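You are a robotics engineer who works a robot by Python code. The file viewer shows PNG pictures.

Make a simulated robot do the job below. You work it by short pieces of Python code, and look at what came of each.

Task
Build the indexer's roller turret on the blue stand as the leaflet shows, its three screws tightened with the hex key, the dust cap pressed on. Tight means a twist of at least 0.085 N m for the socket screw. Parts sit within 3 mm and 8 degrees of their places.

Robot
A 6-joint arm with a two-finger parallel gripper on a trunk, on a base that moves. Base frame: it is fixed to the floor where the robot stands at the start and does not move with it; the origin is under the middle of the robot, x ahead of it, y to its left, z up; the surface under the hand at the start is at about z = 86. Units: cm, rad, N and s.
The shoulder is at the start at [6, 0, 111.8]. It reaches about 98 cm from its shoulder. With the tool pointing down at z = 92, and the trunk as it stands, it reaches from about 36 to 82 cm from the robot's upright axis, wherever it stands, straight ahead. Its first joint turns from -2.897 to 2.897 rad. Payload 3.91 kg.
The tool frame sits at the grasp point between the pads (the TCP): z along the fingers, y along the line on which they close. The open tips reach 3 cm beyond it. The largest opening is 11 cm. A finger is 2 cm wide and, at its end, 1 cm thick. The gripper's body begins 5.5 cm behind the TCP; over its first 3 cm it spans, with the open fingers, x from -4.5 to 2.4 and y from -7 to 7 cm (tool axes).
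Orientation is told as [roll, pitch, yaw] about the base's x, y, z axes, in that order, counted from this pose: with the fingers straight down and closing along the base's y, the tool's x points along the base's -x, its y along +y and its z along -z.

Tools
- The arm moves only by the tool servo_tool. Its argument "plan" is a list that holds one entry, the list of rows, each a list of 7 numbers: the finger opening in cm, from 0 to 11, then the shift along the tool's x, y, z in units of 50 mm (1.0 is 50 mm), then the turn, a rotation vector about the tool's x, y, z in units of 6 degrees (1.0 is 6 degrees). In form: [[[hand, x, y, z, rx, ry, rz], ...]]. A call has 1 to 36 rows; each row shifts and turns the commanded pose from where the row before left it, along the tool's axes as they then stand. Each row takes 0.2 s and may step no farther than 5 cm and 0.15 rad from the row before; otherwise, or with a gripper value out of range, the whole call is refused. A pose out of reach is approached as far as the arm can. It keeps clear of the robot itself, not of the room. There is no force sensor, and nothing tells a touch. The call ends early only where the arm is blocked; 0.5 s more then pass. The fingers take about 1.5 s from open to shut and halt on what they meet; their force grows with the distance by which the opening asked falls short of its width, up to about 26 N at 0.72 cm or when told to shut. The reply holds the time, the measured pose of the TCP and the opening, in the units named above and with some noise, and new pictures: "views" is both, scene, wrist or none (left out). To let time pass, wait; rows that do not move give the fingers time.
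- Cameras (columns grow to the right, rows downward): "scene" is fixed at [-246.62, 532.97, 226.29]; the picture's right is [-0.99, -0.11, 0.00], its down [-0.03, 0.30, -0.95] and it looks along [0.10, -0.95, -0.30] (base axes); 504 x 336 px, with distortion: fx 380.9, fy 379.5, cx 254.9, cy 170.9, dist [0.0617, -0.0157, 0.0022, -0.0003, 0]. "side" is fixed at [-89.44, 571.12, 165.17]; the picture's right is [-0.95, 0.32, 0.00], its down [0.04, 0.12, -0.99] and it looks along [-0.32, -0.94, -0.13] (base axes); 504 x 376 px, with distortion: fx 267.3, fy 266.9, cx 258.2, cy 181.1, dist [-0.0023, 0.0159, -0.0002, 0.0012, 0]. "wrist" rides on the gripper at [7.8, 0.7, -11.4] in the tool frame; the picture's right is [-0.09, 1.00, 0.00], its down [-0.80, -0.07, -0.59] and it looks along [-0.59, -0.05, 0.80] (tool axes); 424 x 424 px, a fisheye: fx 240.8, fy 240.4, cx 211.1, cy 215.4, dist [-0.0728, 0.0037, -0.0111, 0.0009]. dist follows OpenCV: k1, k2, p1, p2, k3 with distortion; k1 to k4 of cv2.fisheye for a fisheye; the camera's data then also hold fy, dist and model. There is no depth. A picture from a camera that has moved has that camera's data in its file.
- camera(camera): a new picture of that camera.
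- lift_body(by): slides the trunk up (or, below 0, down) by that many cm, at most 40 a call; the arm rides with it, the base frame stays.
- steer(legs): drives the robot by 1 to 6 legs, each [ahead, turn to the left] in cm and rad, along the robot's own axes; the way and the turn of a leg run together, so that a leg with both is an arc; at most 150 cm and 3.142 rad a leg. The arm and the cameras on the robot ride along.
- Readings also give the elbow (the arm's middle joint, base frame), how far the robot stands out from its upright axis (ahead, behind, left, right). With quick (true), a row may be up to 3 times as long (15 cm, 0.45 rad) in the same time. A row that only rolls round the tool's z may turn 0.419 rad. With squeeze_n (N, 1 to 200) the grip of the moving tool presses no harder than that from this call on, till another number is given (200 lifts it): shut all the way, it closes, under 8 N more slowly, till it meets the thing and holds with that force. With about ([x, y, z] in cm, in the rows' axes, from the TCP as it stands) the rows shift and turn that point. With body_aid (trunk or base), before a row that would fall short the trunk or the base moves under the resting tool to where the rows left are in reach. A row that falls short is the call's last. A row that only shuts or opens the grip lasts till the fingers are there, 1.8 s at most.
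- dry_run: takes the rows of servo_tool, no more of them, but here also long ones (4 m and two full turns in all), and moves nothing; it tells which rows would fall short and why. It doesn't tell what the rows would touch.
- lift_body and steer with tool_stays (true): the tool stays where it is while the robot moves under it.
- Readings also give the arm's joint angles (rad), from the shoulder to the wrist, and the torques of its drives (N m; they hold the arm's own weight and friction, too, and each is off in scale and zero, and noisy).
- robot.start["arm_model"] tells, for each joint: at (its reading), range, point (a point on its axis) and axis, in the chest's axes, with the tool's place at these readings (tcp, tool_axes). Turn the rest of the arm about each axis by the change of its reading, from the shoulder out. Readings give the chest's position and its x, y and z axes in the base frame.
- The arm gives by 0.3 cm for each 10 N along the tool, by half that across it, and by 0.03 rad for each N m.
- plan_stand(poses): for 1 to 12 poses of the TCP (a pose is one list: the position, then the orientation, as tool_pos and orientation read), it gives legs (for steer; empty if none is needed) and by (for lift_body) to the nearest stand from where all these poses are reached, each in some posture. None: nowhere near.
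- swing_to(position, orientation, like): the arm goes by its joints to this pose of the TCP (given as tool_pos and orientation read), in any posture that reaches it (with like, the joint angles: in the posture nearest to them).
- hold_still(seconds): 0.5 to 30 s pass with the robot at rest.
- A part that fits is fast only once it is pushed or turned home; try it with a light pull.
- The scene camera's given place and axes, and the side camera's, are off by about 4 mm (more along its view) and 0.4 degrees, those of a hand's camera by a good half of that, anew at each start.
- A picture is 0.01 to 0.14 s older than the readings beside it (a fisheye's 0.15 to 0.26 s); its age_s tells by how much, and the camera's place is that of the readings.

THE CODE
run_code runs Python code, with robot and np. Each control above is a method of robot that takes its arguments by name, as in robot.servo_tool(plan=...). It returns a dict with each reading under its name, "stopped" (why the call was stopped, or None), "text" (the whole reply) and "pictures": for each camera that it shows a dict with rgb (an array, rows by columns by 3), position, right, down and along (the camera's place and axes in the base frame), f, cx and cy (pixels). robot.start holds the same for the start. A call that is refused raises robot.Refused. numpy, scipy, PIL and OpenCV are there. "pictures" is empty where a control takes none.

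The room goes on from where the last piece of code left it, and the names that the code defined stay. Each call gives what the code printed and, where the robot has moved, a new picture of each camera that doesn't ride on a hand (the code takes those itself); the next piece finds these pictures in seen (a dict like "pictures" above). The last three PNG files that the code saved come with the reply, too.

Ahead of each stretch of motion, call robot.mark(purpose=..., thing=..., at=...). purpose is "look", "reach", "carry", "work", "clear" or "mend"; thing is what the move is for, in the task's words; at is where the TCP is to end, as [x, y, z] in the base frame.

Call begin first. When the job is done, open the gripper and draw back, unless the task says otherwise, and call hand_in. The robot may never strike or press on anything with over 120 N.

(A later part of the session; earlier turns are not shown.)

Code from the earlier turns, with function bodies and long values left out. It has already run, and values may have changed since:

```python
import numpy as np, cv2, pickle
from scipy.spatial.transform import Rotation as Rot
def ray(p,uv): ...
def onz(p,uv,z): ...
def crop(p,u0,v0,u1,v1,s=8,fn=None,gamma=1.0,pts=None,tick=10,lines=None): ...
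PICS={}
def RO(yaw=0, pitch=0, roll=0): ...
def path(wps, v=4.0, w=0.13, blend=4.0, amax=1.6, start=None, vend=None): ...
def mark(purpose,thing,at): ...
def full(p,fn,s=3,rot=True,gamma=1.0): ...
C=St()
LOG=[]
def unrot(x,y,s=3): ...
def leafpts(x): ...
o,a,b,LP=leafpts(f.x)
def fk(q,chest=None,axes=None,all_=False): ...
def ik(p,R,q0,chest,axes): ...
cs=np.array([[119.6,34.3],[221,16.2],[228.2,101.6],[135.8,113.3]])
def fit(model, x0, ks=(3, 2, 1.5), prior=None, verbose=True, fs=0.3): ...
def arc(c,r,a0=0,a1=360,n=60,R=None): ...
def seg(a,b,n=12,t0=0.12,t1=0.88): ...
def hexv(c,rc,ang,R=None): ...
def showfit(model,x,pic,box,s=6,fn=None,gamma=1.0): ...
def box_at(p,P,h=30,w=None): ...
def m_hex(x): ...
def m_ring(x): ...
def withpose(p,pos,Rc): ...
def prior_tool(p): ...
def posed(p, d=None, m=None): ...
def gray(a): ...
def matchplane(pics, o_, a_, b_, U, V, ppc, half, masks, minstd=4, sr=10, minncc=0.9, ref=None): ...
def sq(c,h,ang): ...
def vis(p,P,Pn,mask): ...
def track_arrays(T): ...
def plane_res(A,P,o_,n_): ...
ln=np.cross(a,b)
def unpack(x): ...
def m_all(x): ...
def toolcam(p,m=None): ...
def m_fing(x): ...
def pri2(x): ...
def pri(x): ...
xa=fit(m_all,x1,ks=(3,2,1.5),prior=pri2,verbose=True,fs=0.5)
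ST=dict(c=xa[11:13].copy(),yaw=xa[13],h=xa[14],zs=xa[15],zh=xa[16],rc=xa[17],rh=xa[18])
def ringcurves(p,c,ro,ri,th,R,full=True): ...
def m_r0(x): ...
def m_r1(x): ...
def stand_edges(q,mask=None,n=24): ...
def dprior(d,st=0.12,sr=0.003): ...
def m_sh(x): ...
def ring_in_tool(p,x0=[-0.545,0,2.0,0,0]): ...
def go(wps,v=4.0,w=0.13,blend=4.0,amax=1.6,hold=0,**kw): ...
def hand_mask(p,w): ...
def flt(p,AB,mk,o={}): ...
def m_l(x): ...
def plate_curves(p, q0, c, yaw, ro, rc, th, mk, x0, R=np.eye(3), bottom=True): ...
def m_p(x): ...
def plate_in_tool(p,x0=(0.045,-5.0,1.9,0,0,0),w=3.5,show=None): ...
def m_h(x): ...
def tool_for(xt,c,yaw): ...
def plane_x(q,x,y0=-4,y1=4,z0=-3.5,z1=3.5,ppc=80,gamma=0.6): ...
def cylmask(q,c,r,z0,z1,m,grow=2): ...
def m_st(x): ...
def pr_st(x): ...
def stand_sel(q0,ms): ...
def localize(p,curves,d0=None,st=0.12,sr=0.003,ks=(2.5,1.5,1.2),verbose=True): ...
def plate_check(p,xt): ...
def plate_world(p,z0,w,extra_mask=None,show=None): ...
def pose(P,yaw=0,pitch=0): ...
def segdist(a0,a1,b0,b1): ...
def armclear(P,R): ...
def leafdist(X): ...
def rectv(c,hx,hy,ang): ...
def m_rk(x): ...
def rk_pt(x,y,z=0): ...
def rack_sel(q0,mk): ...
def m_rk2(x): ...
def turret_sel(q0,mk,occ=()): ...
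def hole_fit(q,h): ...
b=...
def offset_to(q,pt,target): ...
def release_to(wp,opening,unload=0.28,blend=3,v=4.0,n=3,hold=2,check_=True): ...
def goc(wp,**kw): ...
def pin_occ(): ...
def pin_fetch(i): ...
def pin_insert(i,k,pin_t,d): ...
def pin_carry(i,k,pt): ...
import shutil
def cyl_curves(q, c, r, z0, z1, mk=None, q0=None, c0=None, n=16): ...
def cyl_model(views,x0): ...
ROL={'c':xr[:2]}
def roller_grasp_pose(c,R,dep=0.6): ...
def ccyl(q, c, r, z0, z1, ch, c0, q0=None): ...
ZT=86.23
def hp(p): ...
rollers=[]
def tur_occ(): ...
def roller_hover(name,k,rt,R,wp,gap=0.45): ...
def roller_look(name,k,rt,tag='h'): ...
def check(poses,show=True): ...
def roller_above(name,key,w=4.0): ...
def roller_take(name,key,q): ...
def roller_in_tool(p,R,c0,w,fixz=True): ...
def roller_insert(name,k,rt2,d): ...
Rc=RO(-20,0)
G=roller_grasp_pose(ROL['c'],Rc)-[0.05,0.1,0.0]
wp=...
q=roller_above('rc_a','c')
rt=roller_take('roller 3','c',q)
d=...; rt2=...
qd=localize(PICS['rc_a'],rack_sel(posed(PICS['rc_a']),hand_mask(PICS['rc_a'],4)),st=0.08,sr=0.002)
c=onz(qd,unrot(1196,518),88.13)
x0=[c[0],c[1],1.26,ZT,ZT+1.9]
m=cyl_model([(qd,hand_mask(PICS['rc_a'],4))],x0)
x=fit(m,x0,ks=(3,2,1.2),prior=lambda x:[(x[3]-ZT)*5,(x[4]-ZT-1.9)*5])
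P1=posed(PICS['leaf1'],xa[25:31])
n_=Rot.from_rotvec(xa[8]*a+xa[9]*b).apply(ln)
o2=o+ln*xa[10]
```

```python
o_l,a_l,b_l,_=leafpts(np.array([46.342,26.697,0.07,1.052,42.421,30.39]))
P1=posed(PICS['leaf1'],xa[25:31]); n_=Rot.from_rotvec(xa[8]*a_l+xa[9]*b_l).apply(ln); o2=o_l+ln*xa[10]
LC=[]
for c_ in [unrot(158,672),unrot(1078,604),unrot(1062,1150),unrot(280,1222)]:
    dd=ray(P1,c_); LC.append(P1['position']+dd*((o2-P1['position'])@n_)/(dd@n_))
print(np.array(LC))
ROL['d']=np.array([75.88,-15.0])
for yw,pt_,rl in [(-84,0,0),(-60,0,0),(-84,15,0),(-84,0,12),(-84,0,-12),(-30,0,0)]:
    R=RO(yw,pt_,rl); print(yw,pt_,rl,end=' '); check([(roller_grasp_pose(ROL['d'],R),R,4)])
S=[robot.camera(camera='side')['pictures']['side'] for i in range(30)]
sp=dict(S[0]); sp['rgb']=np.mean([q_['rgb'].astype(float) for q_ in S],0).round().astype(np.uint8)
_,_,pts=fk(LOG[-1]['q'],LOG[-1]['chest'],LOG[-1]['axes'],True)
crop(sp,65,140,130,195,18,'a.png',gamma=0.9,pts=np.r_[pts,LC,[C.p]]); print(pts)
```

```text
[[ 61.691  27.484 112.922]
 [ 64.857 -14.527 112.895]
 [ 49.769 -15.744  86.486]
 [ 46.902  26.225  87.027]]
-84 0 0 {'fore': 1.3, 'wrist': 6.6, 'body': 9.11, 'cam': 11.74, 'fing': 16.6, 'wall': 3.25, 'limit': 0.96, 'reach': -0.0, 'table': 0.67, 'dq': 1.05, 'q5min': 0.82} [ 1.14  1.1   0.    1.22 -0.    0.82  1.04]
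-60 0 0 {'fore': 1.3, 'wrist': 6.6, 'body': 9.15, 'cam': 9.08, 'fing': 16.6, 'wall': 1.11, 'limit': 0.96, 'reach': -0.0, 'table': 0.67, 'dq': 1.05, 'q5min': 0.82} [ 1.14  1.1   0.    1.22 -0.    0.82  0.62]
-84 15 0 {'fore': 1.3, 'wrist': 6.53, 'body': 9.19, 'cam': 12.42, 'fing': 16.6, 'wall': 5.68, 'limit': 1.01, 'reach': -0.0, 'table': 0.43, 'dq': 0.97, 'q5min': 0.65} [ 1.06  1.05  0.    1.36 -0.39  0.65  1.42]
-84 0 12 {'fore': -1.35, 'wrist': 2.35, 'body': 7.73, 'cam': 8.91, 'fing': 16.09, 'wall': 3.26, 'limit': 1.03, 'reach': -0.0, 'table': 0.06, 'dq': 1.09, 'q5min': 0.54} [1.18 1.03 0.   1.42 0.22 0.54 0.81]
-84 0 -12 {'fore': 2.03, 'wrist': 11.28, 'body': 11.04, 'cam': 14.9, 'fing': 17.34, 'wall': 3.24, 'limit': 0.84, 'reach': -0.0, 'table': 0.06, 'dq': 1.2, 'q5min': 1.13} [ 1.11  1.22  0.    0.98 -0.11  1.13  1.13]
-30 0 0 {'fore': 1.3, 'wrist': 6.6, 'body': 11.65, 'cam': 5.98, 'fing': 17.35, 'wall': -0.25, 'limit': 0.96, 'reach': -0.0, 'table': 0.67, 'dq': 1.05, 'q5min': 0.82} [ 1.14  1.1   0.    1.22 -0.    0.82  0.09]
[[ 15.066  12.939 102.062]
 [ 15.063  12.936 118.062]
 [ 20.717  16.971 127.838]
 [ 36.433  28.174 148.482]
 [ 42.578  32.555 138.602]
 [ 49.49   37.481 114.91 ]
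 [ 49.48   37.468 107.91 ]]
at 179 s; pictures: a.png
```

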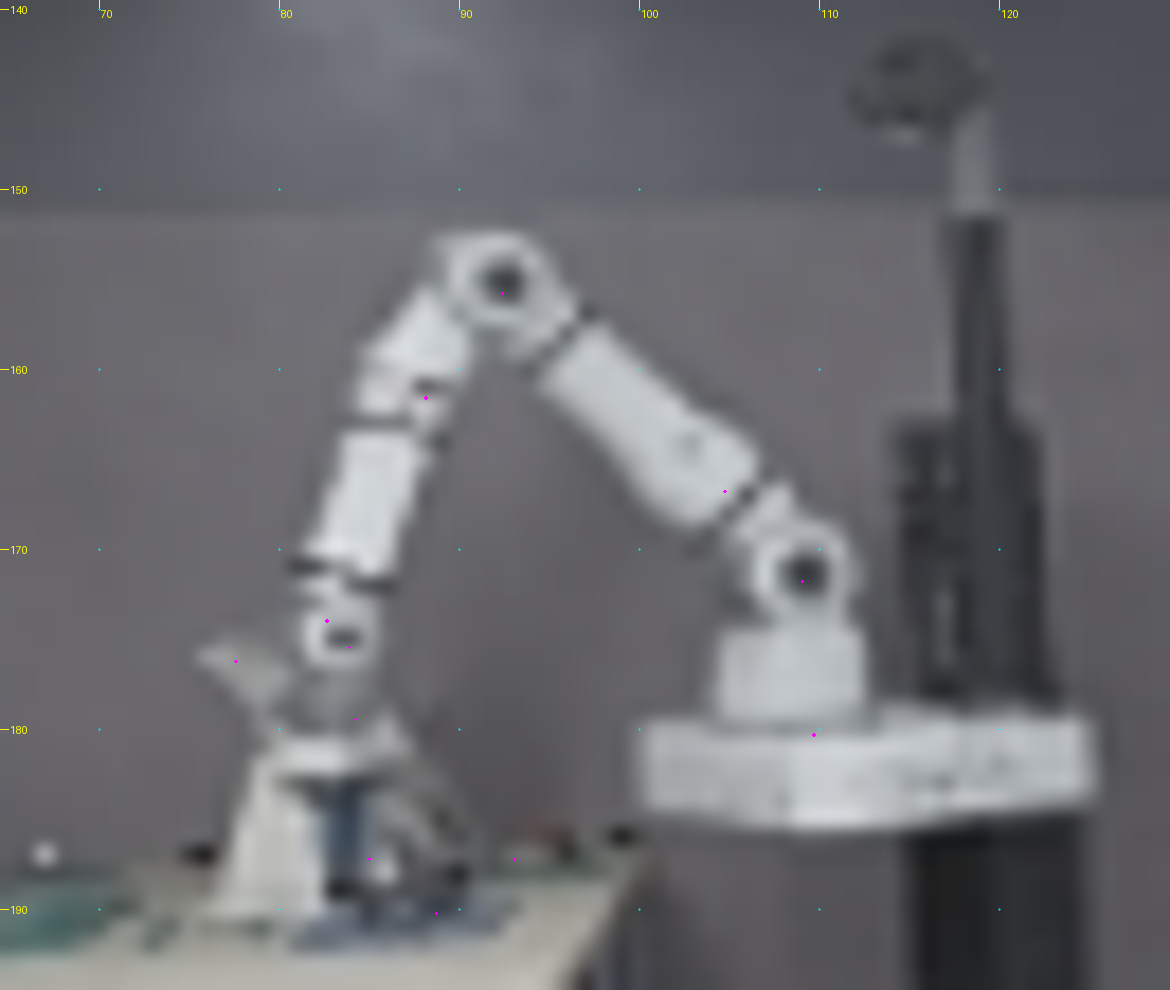

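```python
LT=np.array(LC[:2]); LB=np.array([[46.6,26.2,86.25],[49.65,-15.75,86.25]])
CH=LOG[-1]['chest']; AX=LOG[-1]['axes']
for adv in (0,4,6,8):
    ch=CH+adv*AX[0]; out=[]
    for R in (RO(-84,0),RO(-24,-8),RO(-70,-6,-6)):
        P_=roller_grasp_pose(ROL['d'],R); q_,e,m_=ik(P_,R,np.array([1.14,1.1,0,1.22,0,.82,1.0]),ch,AX); _,_,pts=fk(q_,ch,AX,True)
        out.append(round(leafdist(pts[4]+(pts[5]-pts[4])*np.linspace(0,1,30)[:,None]).min(),1))
    print(adv,ch,out,'stand radius',np.linalg.norm(ST['c']-ch[:2]).round(1))
Re=RO(-25,-6); G=roller_grasp_pose(ROL['e'],Re,0.55)-[0.03,0.12,0.05]
wp=[(C.p*[1,1,0]+[0,0,99],None,3.2,2.5),([44,30,100],RO(-18,-3),4.0),([42.5,8,98],RO(-24,-6),4.0),(G+[0,1.5,5.5],Re,4.0),(G+[0,0,2.3],Re,4.0,1.5)]
w=check(path(wp,blend=5,start=(C.p,C.R,3.2)))
```

```text
0 [ 10.53   9.02 118.04] [np.float64(6.3), np.float64(7.0), np.float64(7.0)] stand radius 45.7
4 [ 13.557  11.635 118.041] [np.float64(6.8), np.float64(7.8), np.float64(7.8)] stand radius 41.7
6 [ 15.071  12.942 118.042] [np.float64(7.1), np.float64(8.2), np.float64(8.2)] stand radius 39.7
8 [ 16.584  14.25  118.042] [np.float64(7.3), np.float64(8.5), np.float64(8.5)] stand radius 37.7
{'fore': 11.67, 'wrist': 7.7, 'body': 3.51, 'cam': 14.5, 'fing': 6.25, 'wall': 9.25, 'limit': 0.01, 'reach': -0.0, 'table': 2.87, 'dq': 0.13, 'q5min': 0.26} [ 1.39  0.62  0.    2.37 -0.1   0.26 -0.14]
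at 179 s; pictures: none, as the robot has not moved
```

```python
wp=[(C.p*[1,1,0]+[0,0,99],None,3.2,2.5),([45,29,99.5],RO(-18,-3),4.0),([46.5,10,98],RO(-24,-6),4.0),(G+[1,2,5.5],Re,4.0),(G+[0,0,2.3],Re,4.0,1.5)]
mark('reach','roller 4',G)
release_to(wp,3.2,unload=0.05,blend=6)
q=roller_above('re_a','e')
```

```text
{'fore': 11.69, 'wrist': 6.4, 'body': 3.0, 'cam': 13.49, 'fing': 3.94, 'wall': 9.25, 'limit': 0.1, 'reach': -0.0, 'table': 2.87, 'dq': 0.12, 'q5min': 0.26} [ 1.39  0.62  0.    2.37 -0.1   0.26 -0.14]
t 183.5 pos [41.11 -8.42 92.1 ] err [0.117 0.197 0.082] rot err [-0.003 -0.005 -0.003] ori [ -0.1   5.7 -25.2] w 3.99 stopped None
   q [1.386, 0.616, 0.0, 2.37, -0.099, 0.253, -0.138] tau [-1.19, -13.88, 0.3, -2.66, -0.05, 0.2, -0.02]
fit [-0.215  0.063  1.282] med|r| 0.106 n 58 sd [0.005 0.007 0.004]
roller [40.821 -8.487 88.13 ] was [40.815 -8.4  ]
at 184 s; pictures: scene, side, a.png
```

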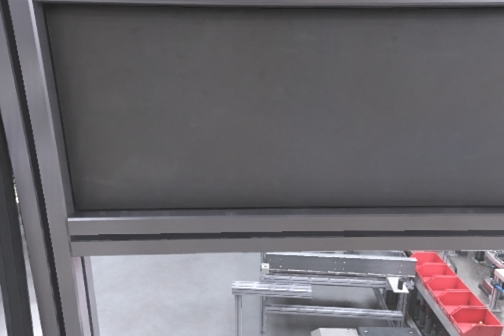

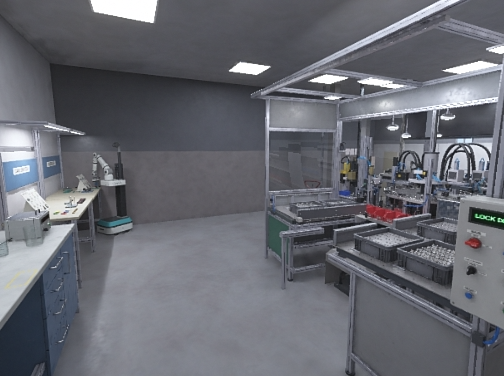

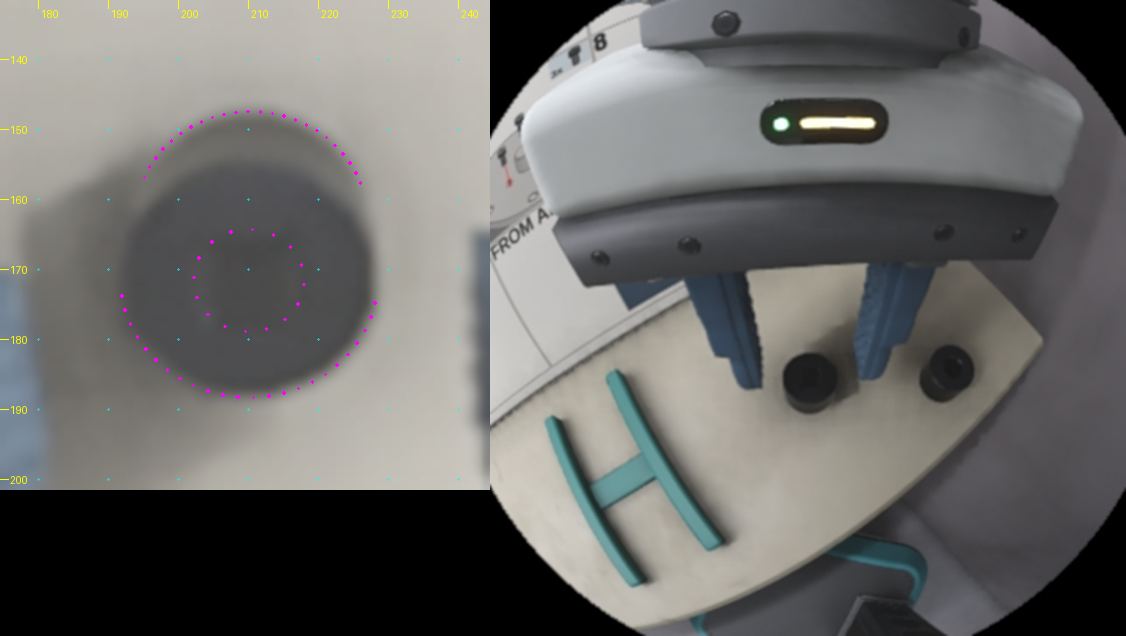

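```python
rt=roller_take('roller 4','e',q)
OFF_S=np.array([0.05,0.08,0.1]); Rp=RO(22,-6)
rt2,d=roller_hover('roller 4',3,rt,Rp,[(C.p+[0.3,0.3,3],None,0,2),([46.3,5,96.5],RO(-8,-6),0),([43.5,24,99.5],RO(12,-6),0)])
```

```text
t 184.4 pos [41.03 -8.36 89.71] err [ 0.051  0.285 -0.021] rot err [-0.002 -0.003 -0.003] ori [ -0.1   5.8 -25.2] w 3.99 stopped None
   q [1.386, 0.682, 0.0, 2.358, -0.127, 0.199, -0.11] tau [-0.95, -14.87, 0.49, -2.34, -0.05, 0.28, -0.01]
t 185.2 pos [41.04 -8.37 89.71] err [ 0.061  0.275 -0.021] rot err [-0.003 -0.005 -0.003] ori [ -0.1   5.7 -25.2] w 2.51 stopped None
   q [1.386, 0.684, 0.0, 2.358, -0.126, 0.199, -0.112] tau [-0.61, -14.25, 0.77, -2.11, 0.04, 0.24, -0.03]
fit [-0.21   0.076  1.276] med|r| 0.104 n 50 sd [0.005 0.006 0.004]
rt [ 0.061 -0.018  1.609] -> [ 0.084 -0.016  1.568]
{'fore': 11.21, 'wrist': 6.08, 'body': 3.81, 'cam': 13.54, 'fing': 4.74, 'wall': 9.31, 'limit': 0.07, 'reach': -0.0, 'table': 1.62, 'dq': 0.13, 'q5min': 0.23} [-0.02  0.47  0.    2.37  0.09  0.41  0.27]
t 189.1 pos [40.05 36.49 97.47] err [ 0.099  0.014 -0.061] rot err [-0.005 -0.002 -0.003] ori [-0.3  6.  21.8] w 2.48 stopped None
   q [-0.026, 0.469, 0.0, 2.361, 0.079, 0.41, 0.284] tau [-1.37, -12.97, 0.8, -4.16, -0.07, 0.42, 0.0]
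fit [-0.001 -0.05   0.042 -0.004 -0.001  0.   ] med|r| 0.112 n 56 sd [0.027 0.023 0.026 0.002 0.003 0.002]
fit [-0.229 -0.117  1.276] med|r| 0.165 n 45 sd [0.008 0.006 0.006]
rt [ 0.093 -0.012  1.569] tool-cmd [ 0.044 -0.003  0.024] to go [ 0.011  0.092 -3.164]
at 189 s; pictures: scene, side, b.png, a.png
```

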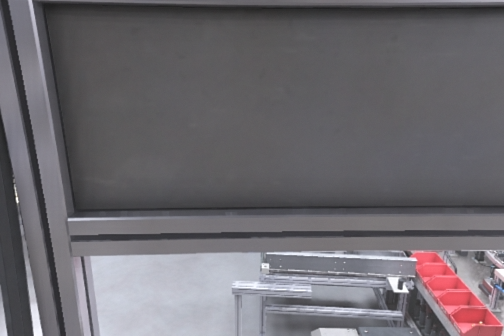

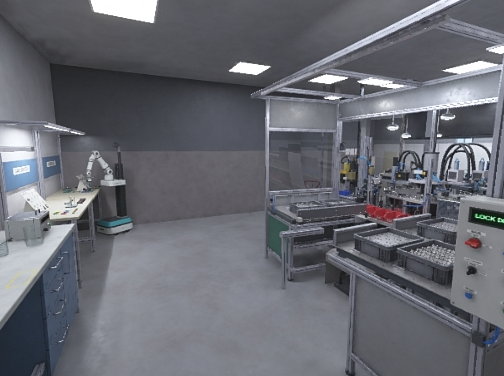

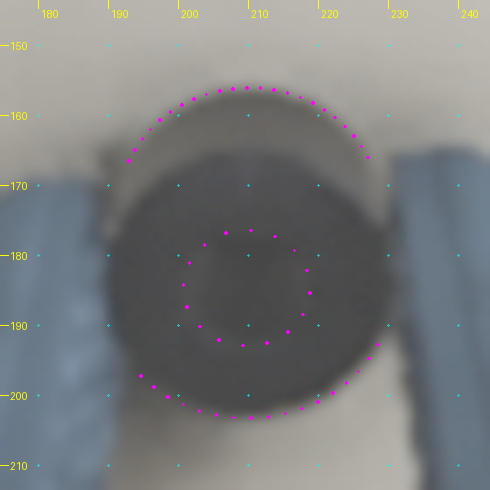

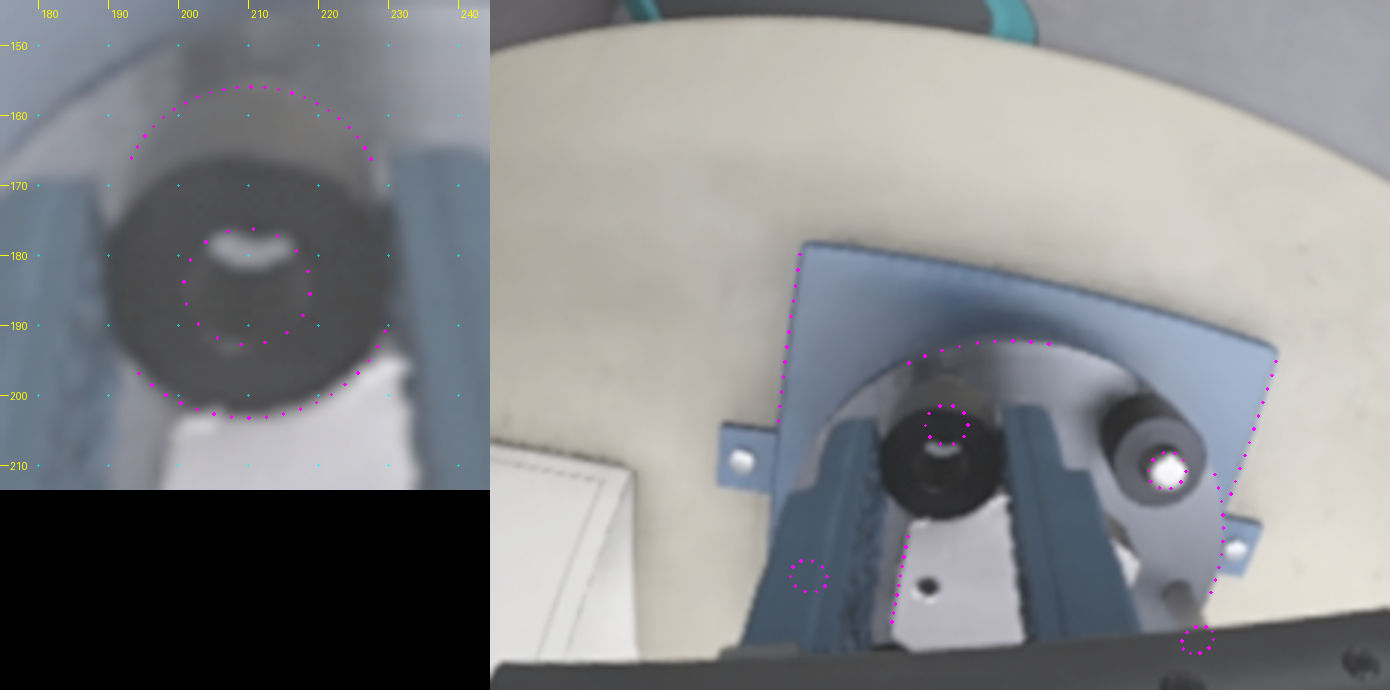

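```python
d3=roller_insert('roller 4',3,rt2,d); rollers.append(3); shutil.copy('a.png','c.png')
Rf=RO(-55,-4); G=roller_grasp_pose(ROL['f'],Rf,0.55)-[0.05,0.22,0.0]
wp=[(C.p*[1,1,0]+[0,0,99],None,3.2,2.5),([43.5,24,99],RO(0,-6),4.0),([46.5,6,98],RO(-28,-6),4.0),([43.5,-7,96],RO(-45,-5),4.0),(G+[0.6,1,5],Rf,4.0),(G+[0,0,2.3],Rf,4.0,1.5)]
mark('reach','roller 5',G)
release_to(wp,3.2,unload=0.05,blend=6)
q=roller_above('rf_a','f')
```

```text
t 190.2 pos [40.07 36.69 96.47] err [ 0.108  0.121 -0.011] rot err [-0.005 -0.002 -0.003] ori [-0.3  6.  21.8] w 2.48 stopped None
   q [-0.03, 0.499, 0.0, 2.358, 0.084, 0.386, 0.283] tau [-1.48, -13.18, 0.77, -4.36, 0.06, 0.23, -0.1]
fit [-0.011 -0.013  0.252 -0.003 -0.001  0.002] med|r| 0.12 n 56 sd [0.029 0.023 0.023 0.002 0.003 0.003]
fit [-0.228 -0.108  1.282] med|r| 0.142 n 43 sd [0.006 0.006 0.006]
rt [ 0.088 -0.005  1.569] tool-cmd [0.028 0.042 0.245] to go [ 0.015 -0.054 -2.335]
Traceback (most recent call last):
  File "code80", line 2, in <module>
    d3=roller_insert('roller 4',3,rt2,d); rollers.append(3); shutil.copy('a.png','c.png')
  File "code72", line 6, in roller_insert
    assert np.linalg.norm(rt3-rt2)<0.17 and abs(d2[2]-(d[2]+1.05))<0.22,'caught?'
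           ^^^^^^^^^^^^^^^^^^^^^^^^^^^^^^^^^^^^^^^^^^^^^^^^^^^^^^^^^^^^
AssertionError: caught?
at 190 s; pictures: scene, side, a.png, b.png
```

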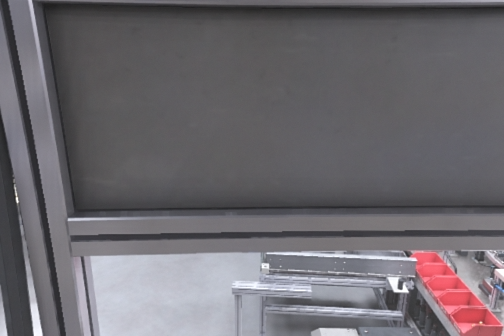

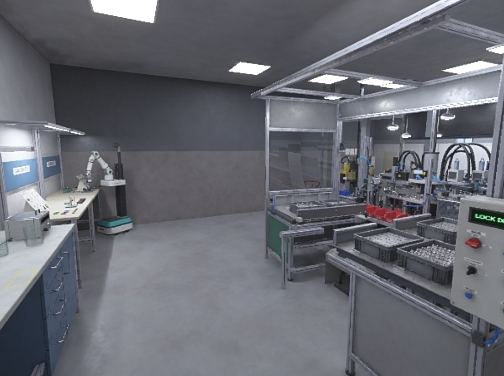

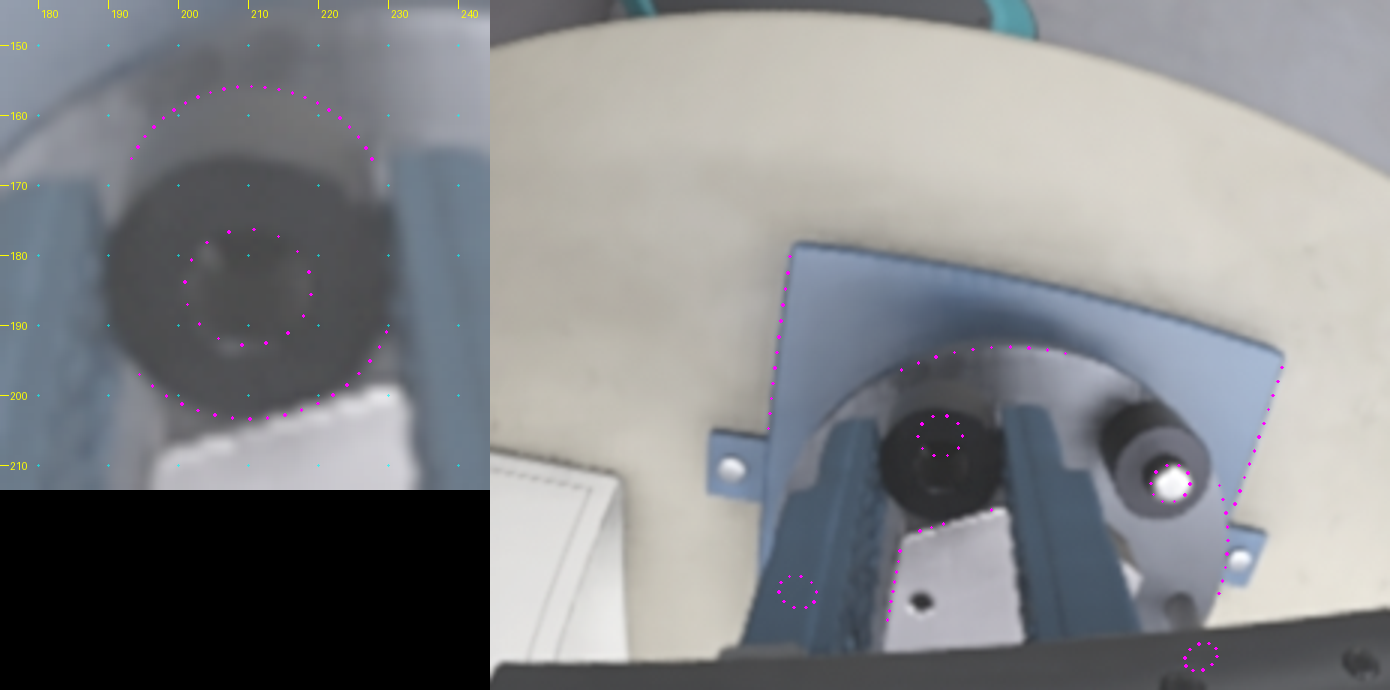

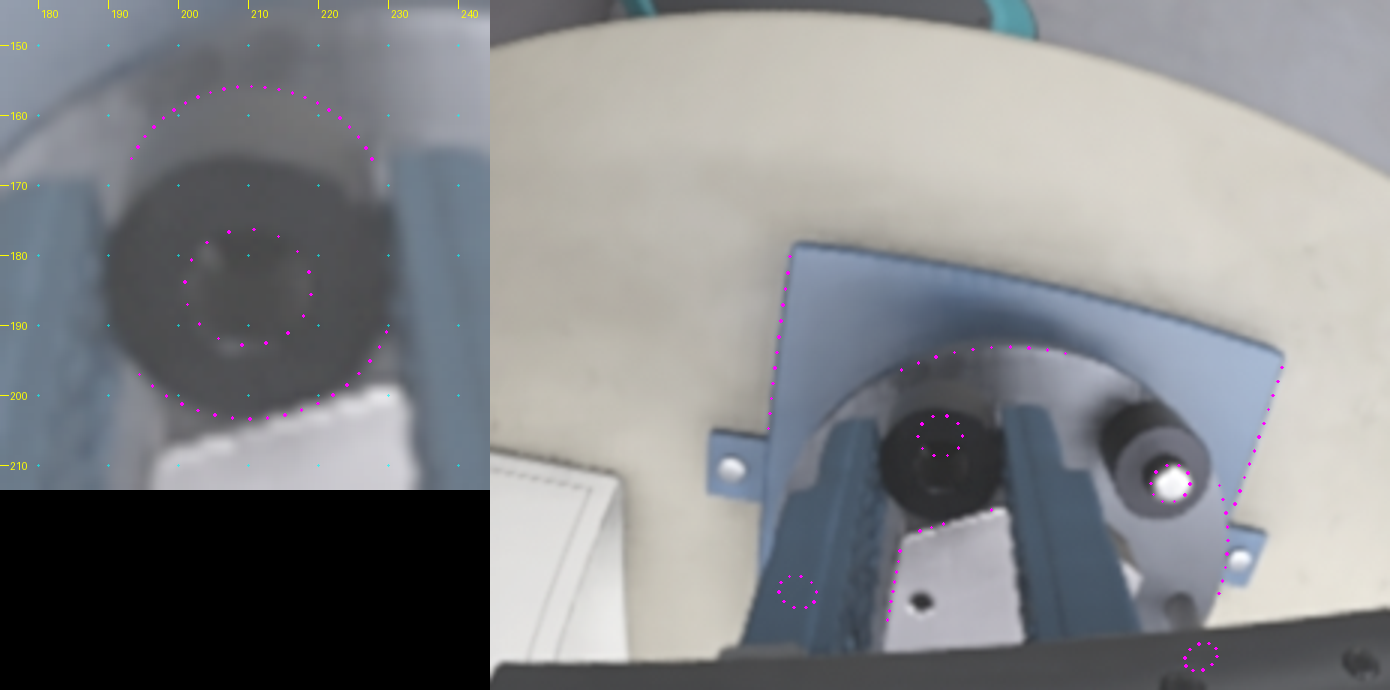

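```python
go([(C.p+[0,0,d[2]+1.05-0.08],None,0)],v=0.8,amax=0.5,hold=1)
rt4,d3=roller_look('roller 4',3,rt2,'j'); shutil.copy('a.png','c.png')
assert abs(d3[2])<0.35 and np.linalg.norm(rt4-rt2)<0.15
rollers.append(3)
def roller_insert(name,k,rt2,d):
    mark('work',name,C.p+d); e0=C.mp[2]-C.p[2]
    go([(C.p+[d[0],d[1],-0.05],None,0,0.2),(C.p+[d[0],d[1],-1.05],None,0,0.45)],amax=0.3,blend=0.06,hold=1)
    rt3,d2=roller_look(name,k,rt2,'i'); shutil.copy('a.png','b.png')
    assert np.linalg.norm(rt3-rt2)<0.17 and C.mp[2]-C.p[2]-e0<0.3,'caught?'
    go([(C.p+[0,0,d[2]+1.05-0.08],None,0)],v=0.8,amax=0.5,hold=1)
    rt4,d3=roller_look(name,k,rt2,'j'); assert abs(d3[2])<0.35 and np.linalg.norm(rt4-rt2)<0.2; return d3
Rf=RO(-55,-4); G=roller_grasp_pose(ROL['f'],Rf,0.55)-[0.05,0.22,0.0]
wp=[(C.p*[1,1,0]+[0,0,99],None,3.2,2.5),([43.5,24,99],RO(0,-6),4.0),([46.5,6,98],RO(-28,-6),4.0),([43.5,-7,96],RO(-45,-5),4.0),(G+[0.6,1,5],Rf,4.0),(G+[0,0,2.3],Rf,4.0,1.5)]
mark('reach','roller 5',G)
release_to(wp,3.2,unload=0.05,blend=6)
q=roller_above('rf_a','f')
```

```text
t 191.4 pos [40.05 36.7  94.4 ] err [0.088 0.131 0.113] rot err [-0.004 -0.001 -0.004] ori [-0.2  6.  21.8] w 2.48 stopped None
   q [-0.03, 0.559, 0.0, 2.353, 0.101, 0.332, 0.264] tau [-1.15, -12.4, 0.63, -2.87, -0.05, 0.09, 0.0]
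fit [-0.001 -0.001  0.058 -0.005 -0.001  0.001] med|r| 0.132 n 47 sd [0.021 0.021 0.021 0.002 0.004 0.003]
fit [-0.242 -0.01   1.334] med|r| 0.328 n 38 sd [0.01  0.012 0.008]
rt [0.065 0.093 1.565] tool-cmd [0.039 0.063 0.126] to go [ 0.018 -0.172 -0.022]
{'fore': 12.0, 'wrist': 6.77, 'body': 3.12, 'cam': 13.76, 'fing': 4.28, 'wall': 4.02, 'limit': 0.08, 'reach': -0.0, 'table': 2.95, 'dq': 0.13, 'q5min': 0.26} [1.61 0.63 0.   2.32 0.02 0.26 0.05]
t 197.0 pos [ 37.69 -15.11  92.15] err [0.169 0.064 0.075] rot err [ 0.001 -0.003  0.001] ori [  0.2   4.  -54.9] w 4.01 stopped None
   q [1.607, 0.627, 0.0, 2.321, 0.021, 0.262, 0.044] tau [-1.08, -14.26, 0.25, -2.77, -0.07, 0.4, -0.05]
fit [-0.175  0.151  1.277] med|r| 0.107 n 64 sd [0.006 0.005 0.004]
roller [ 37.433 -15.03   88.13 ] was [ 37.483 -14.828]
at 197 s; pictures: scene, side, c.png, a.png
```

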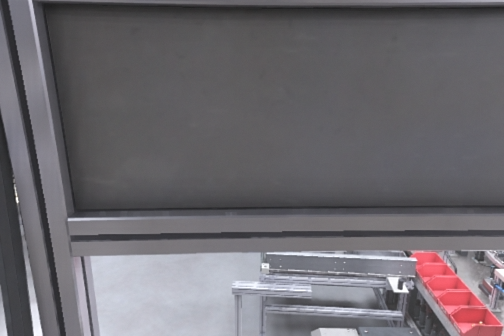

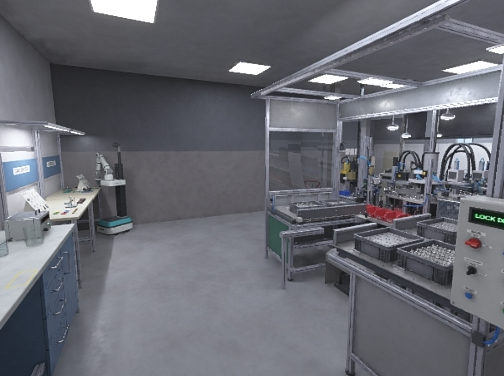

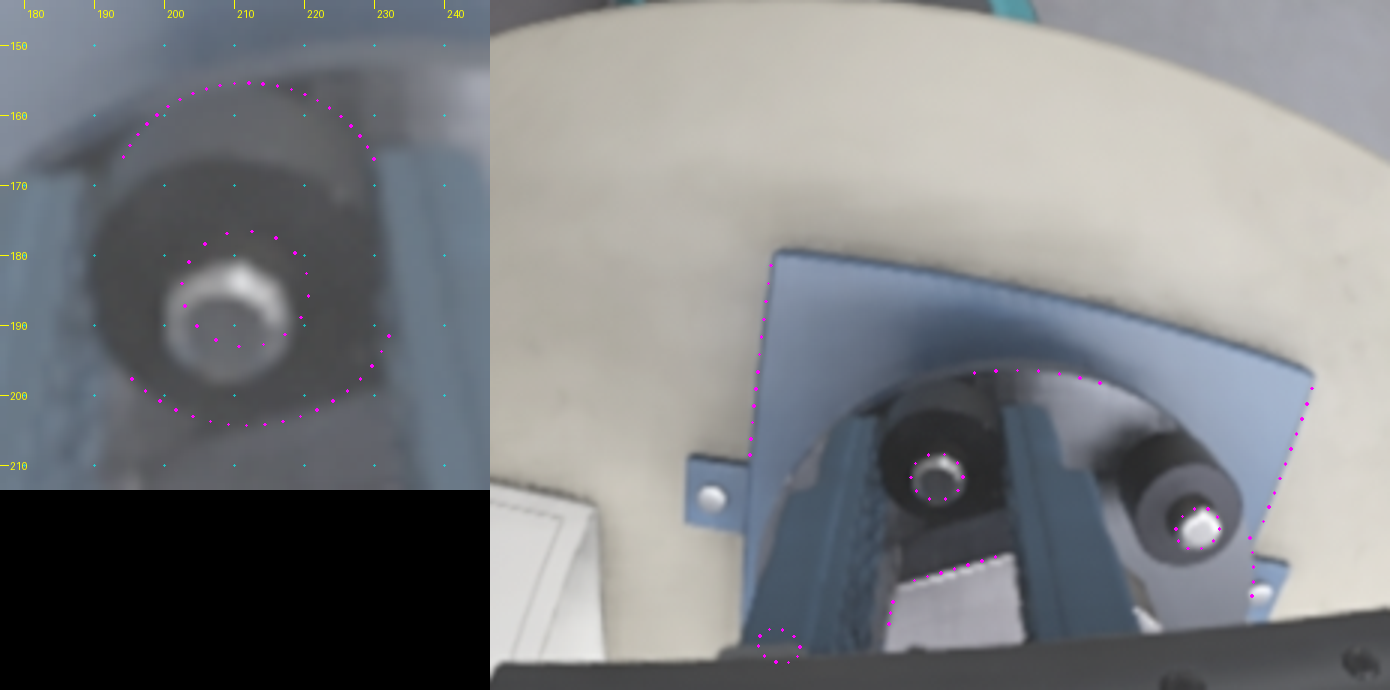

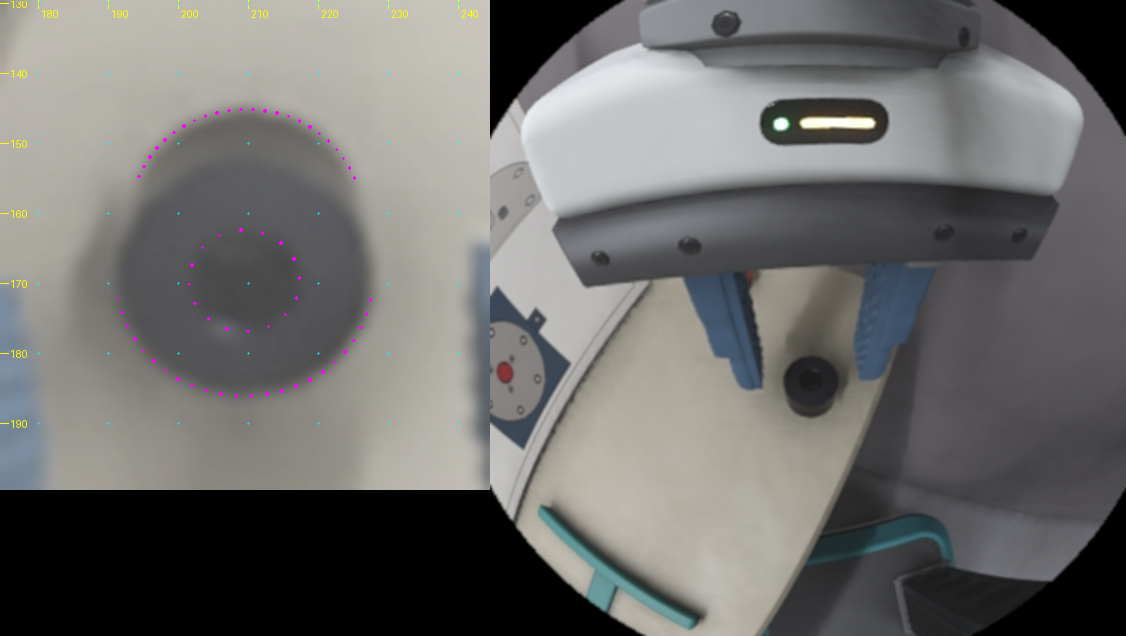

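```python
rt=roller_take('roller 5','f',q)
OFF_S=np.array([0.1,0.25,0.08]); Rp=RO(-68,-4)
rt2,d=roller_hover('roller 5',4,rt,Rp,[(C.p+[0.3,0.3,3],None,0,2),([43.5,-6,97],RO(-40,-4),0),([46.5,8,100],RO(-35,-4),0),([44,25,100.5],RO(-55,-4),0)])
```

```text
t 198.0 pos [ 37.49 -14.97  89.69] err [ 0.06   0.177 -0.042] rot err [-0.001 -0.     0.002] ori [  0.    4.  -54.9] w 4.01 stopped None
   q [1.609, 0.693, 0.0, 2.311, 0.024, 0.206, 0.037] tau [-0.2, -14.87, 0.2, -3.09, -0.03, 0.22, -0.08]
t 198.8 pos [ 37.49 -14.99  89.68] err [ 0.06   0.157 -0.052] rot err [-0.001 -0.     0.002] ori [  0.    4.  -54.9] w 2.48 stopped None
   q [1.609, 0.695, 0.0, 2.311, 0.024, 0.206, 0.038] tau [-1.25, -14.71, 0.31, -2.49, -0.04, 0.38, 0.06]
fit [-0.09   0.116  1.275] med|r| 0.094 n 54 sd [0.005 0.006 0.004]
rt [ 0.041 -0.007  1.548] -> [ 0.062 -0.005  1.51 ]
{'fore': 13.31, 'wrist': 7.69, 'body': 3.58, 'cam': 14.34, 'fing': 5.66, 'wall': 4.15, 'limit': 0.06, 'reach': -0.0, 'table': 1.68, 'dq': 0.2, 'q5min': 0.23} [0.14 0.46 0.   2.37 0.23 0.3  1.54]
t 202.9 pos [45.   33.99 97.43] err [ 0.153  0.209 -0.072] rot err [-0.001 -0.     0.004] ori [  0.    4.  -67.8] w 2.48 stopped None
   q [0.14, 0.464, 0.0, 2.367, 0.232, 0.304, 1.534] tau [-1.24, -12.61, 0.19, -5.15, -0.03, 0.21, -0.03]
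fit [ 0.063  0.222  0.12  -0.002 -0.     0.001] med|r| 0.188 n 171 sd [0.012 0.013 0.014 0.001 0.001 0.001]
fit [-0.067  0.149  1.267] med|r| 0.114 n 53 sd [0.006 0.005 0.004]
rt [ 0.062 -0.006  1.51 ] tool-cmd [0.091 0.241 0.091] to go [ 0.009  0.013 -3.251]
at 203 s; pictures: scene, side, b.png, a.png
```

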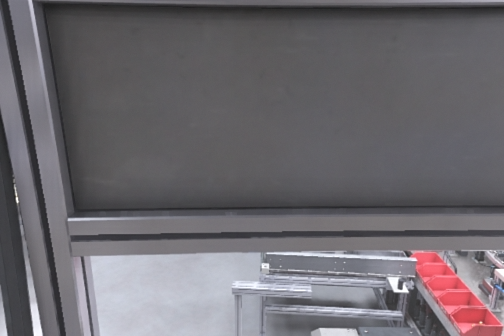

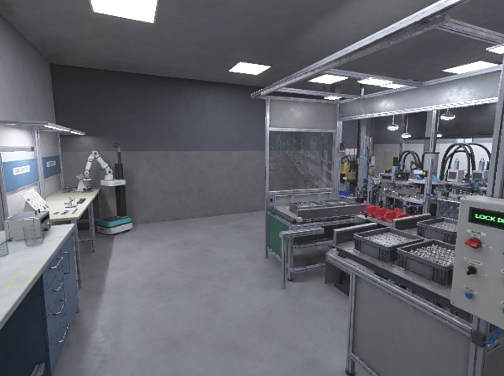

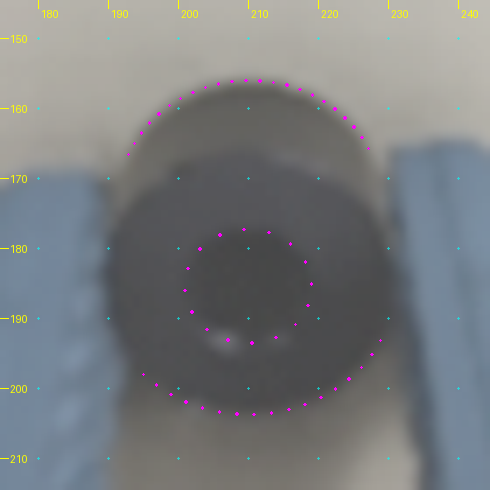

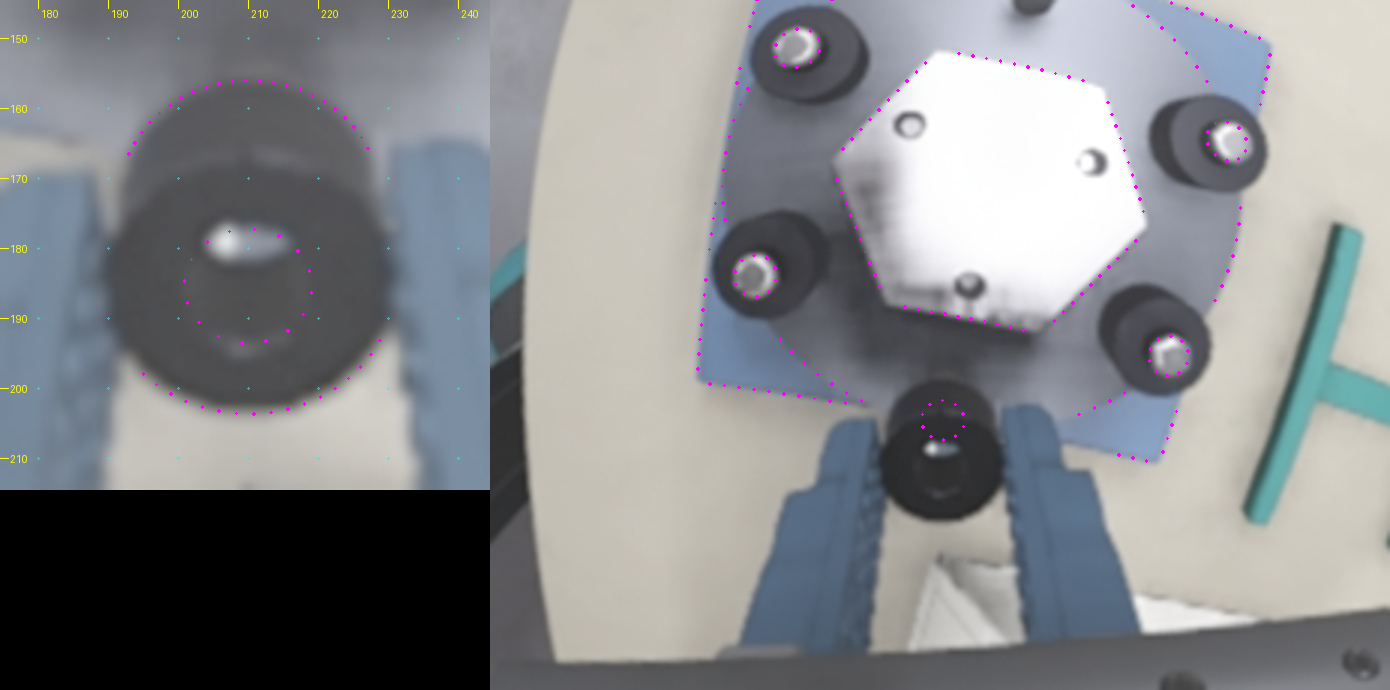

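```python
d3=roller_insert('roller 5',4,rt2,d); rollers.append(4); shutil.copy('a.png','c.png')
Rd=RO(-80,0); G=roller_grasp_pose(ROL['d'],Rd,0.5)-[0.1,0.25,0.0]
wp=[(C.p*[1,1,0]+[0,0,99],None,3.2,2.5),([55,41,99],RO(-72,-2),4.0),([78,41,98],RO(-78,0),4.0),([78,0,98],Rd,4.0),(G+[0.2,1,5.5],Rd,4.0),(G+[0,0,2.3],Rd,4.0,1.5)]
mark('reach','roller 6',G)
release_to(wp,3.2,unload=0.05,blend=7,v=4.5)
q=roller_above('rd_a','d')
```

```text
t 203.9 pos [44.85 33.95 96.39] err [-0.006  0.156 -0.062] rot err [-0.001 -0.     0.004] ori [  0.    4.  -67.8] w 2.48 stopped None
   q [0.14, 0.496, 0.0, 2.365, 0.255, 0.276, 1.511] tau [-1.12, -13.43, 0.53, -4.51, -0.01, 0.24, -0.06]
fit [ 0.13   0.238  0.243 -0.002 -0.002  0.001] med|r| 0.179 n 164 sd [0.011 0.011 0.014 0.001 0.001 0.001]
fit [-0.063  0.152  1.272] med|r| 0.155 n 51 sd [0.007 0.006 0.004]
rt [ 0.064 -0.002  1.51 ] tool-cmd [0.165 0.296 0.21 ] to go [-0.078 -0.058 -2.319]
t 204.9 pos [44.88 33.95 94.33] err [0.024 0.156 0.159] rot err [-0.001 -0.     0.004] ori [  0.    4.  -67.8] w 2.48 stopped None
   q [0.14, 0.557, 0.0, 2.361, 0.318, 0.223, 1.445] tau [-0.65, -11.64, 0.73, -4.05, 0.05, 0.13, -0.03]
fit [-0.037  0.087 -0.376 -0.013 -0.     0.005] med|r| 0.218 n 75 sd [0.012 0.009 0.018 0.002 0.002 0.001]
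fit [-0.069  0.12   1.269] med|r| 0.097 n 39 sd [0.007 0.007 0.005]
rt [ 0.052 -0.011  1.509] tool-cmd [-0.035  0.107 -0.299] to go [0.128 0.163 0.471]
Traceback (most recent call last):
  File "code83", line 2, in <module>
    d3=roller_insert('roller 5',4,rt2,d); rollers.append(4); shutil.copy('a.png','c.png')
  File "code81", line 12, in roller_insert
    rt4,d3=roller_look(name,k,rt2,'j'); assert abs(d3[2])<0.35 and np.linalg.norm(rt4-rt2)<0.2; return d3
                                               ^^^^^^^^^^^^^^^^^^^^^^^^^^^^^^^^^^^^^^^^^^^^^^^
AssertionError
at 205 s; pictures: scene, side, b.png, a.png
```

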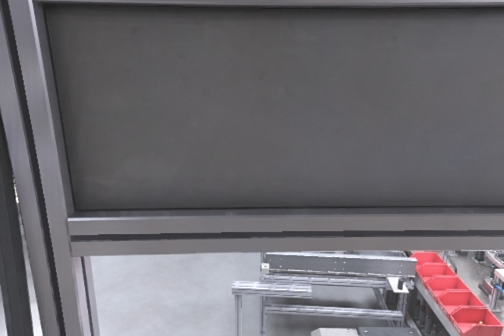

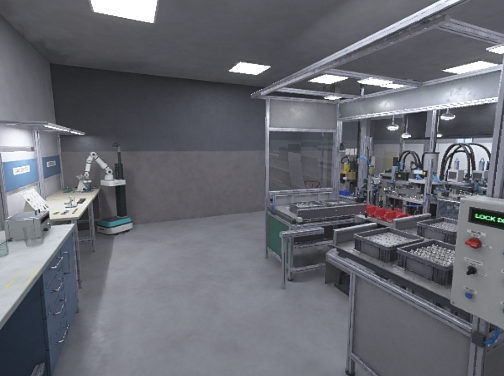

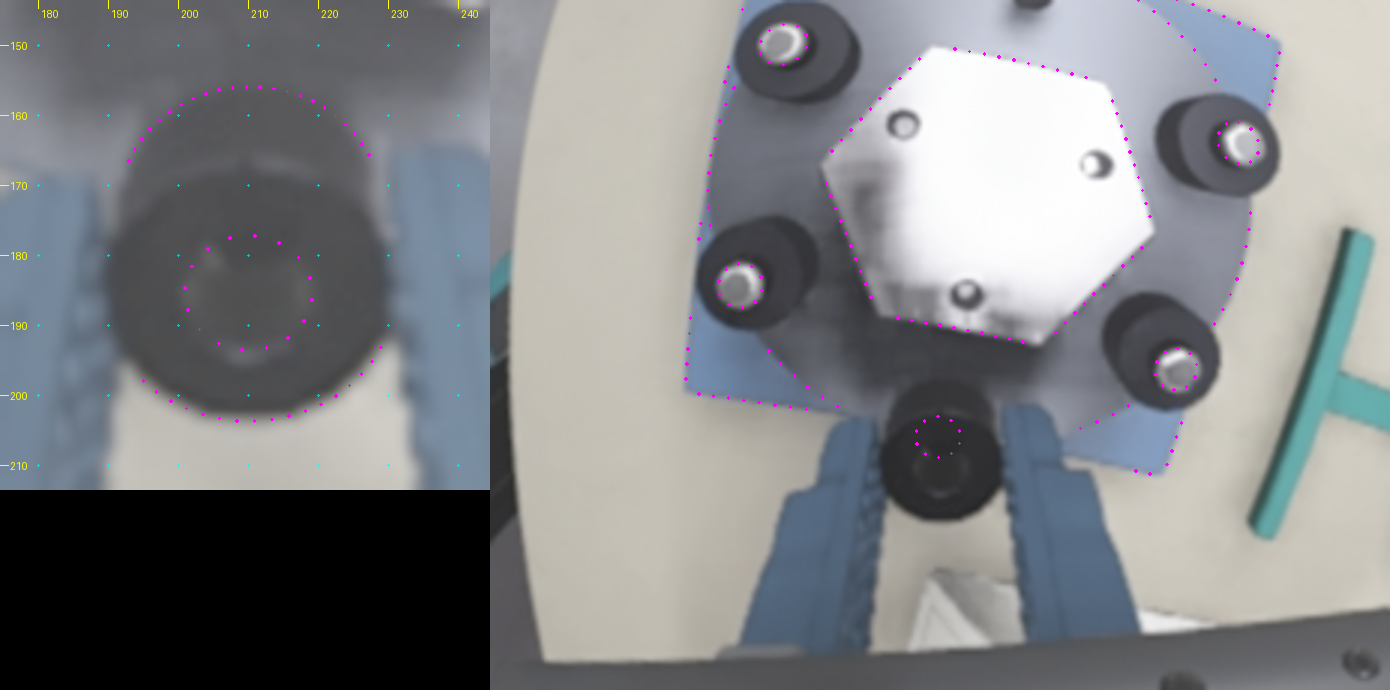

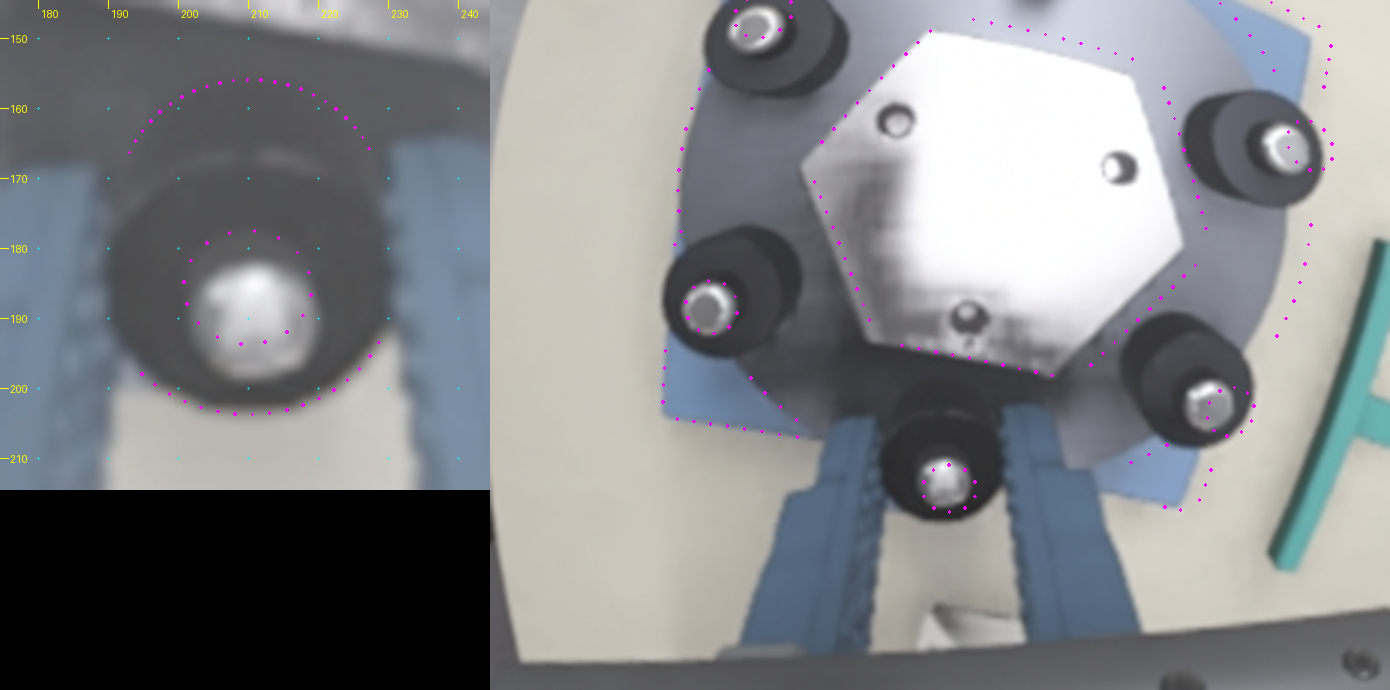

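```python
rollers.append(4)
Rd=RO(-80,0); G=roller_grasp_pose(ROL['d'],Rd,0.5)-[0.1,0.25,0.0]
wp=[(C.p*[1,1,0]+[0,0,99],None,3.2,2.5),([55,41,99],RO(-72,-2),4.0),([78,41,98],RO(-78,0),4.0),([78,0,98],Rd,4.0),(G+[0.2,1,5.5],Rd,4.0),(G+[0,0,2.3],Rd,4.0,1.5)]
mark('reach','roller 6',G)
release_to(wp,3.2,unload=0.05,blend=7,v=4.5)
q=roller_above('rd_a','d')
```

```text
{'fore': 2.73, 'wrist': 6.57, 'body': 5.2, 'cam': 9.6, 'fing': 7.88, 'wall': 2.86, 'limit': 0.2, 'reach': -0.0, 'table': 3.07, 'dq': 0.16, 'q5min': 0.24} [ 1.15  1.06  0.    1.24 -0.    0.85  0.96]
t 211.7 pos [ 75.89 -15.17  92.24] err [0.11 0.08 0.11] rot err [-0.003 -0.001  0.002] ori [  0.   -0.2 -79.9] w 3.99 stopped None
   q [1.145, 1.058, 0.0, 1.236, -0.002, 0.846, 0.963] tau [-1.18, -22.84, 0.16, -8.51, -0.06, 0.09, 0.01]
fit [-0.174  0.08   1.276] med|r| 0.076 n 62 sd [0.005 0.005 0.004]
roller [ 75.637 -15.164  88.13 ] was [ 75.88 -15.  ]
at 212 s; pictures: scene, side, a.png
```

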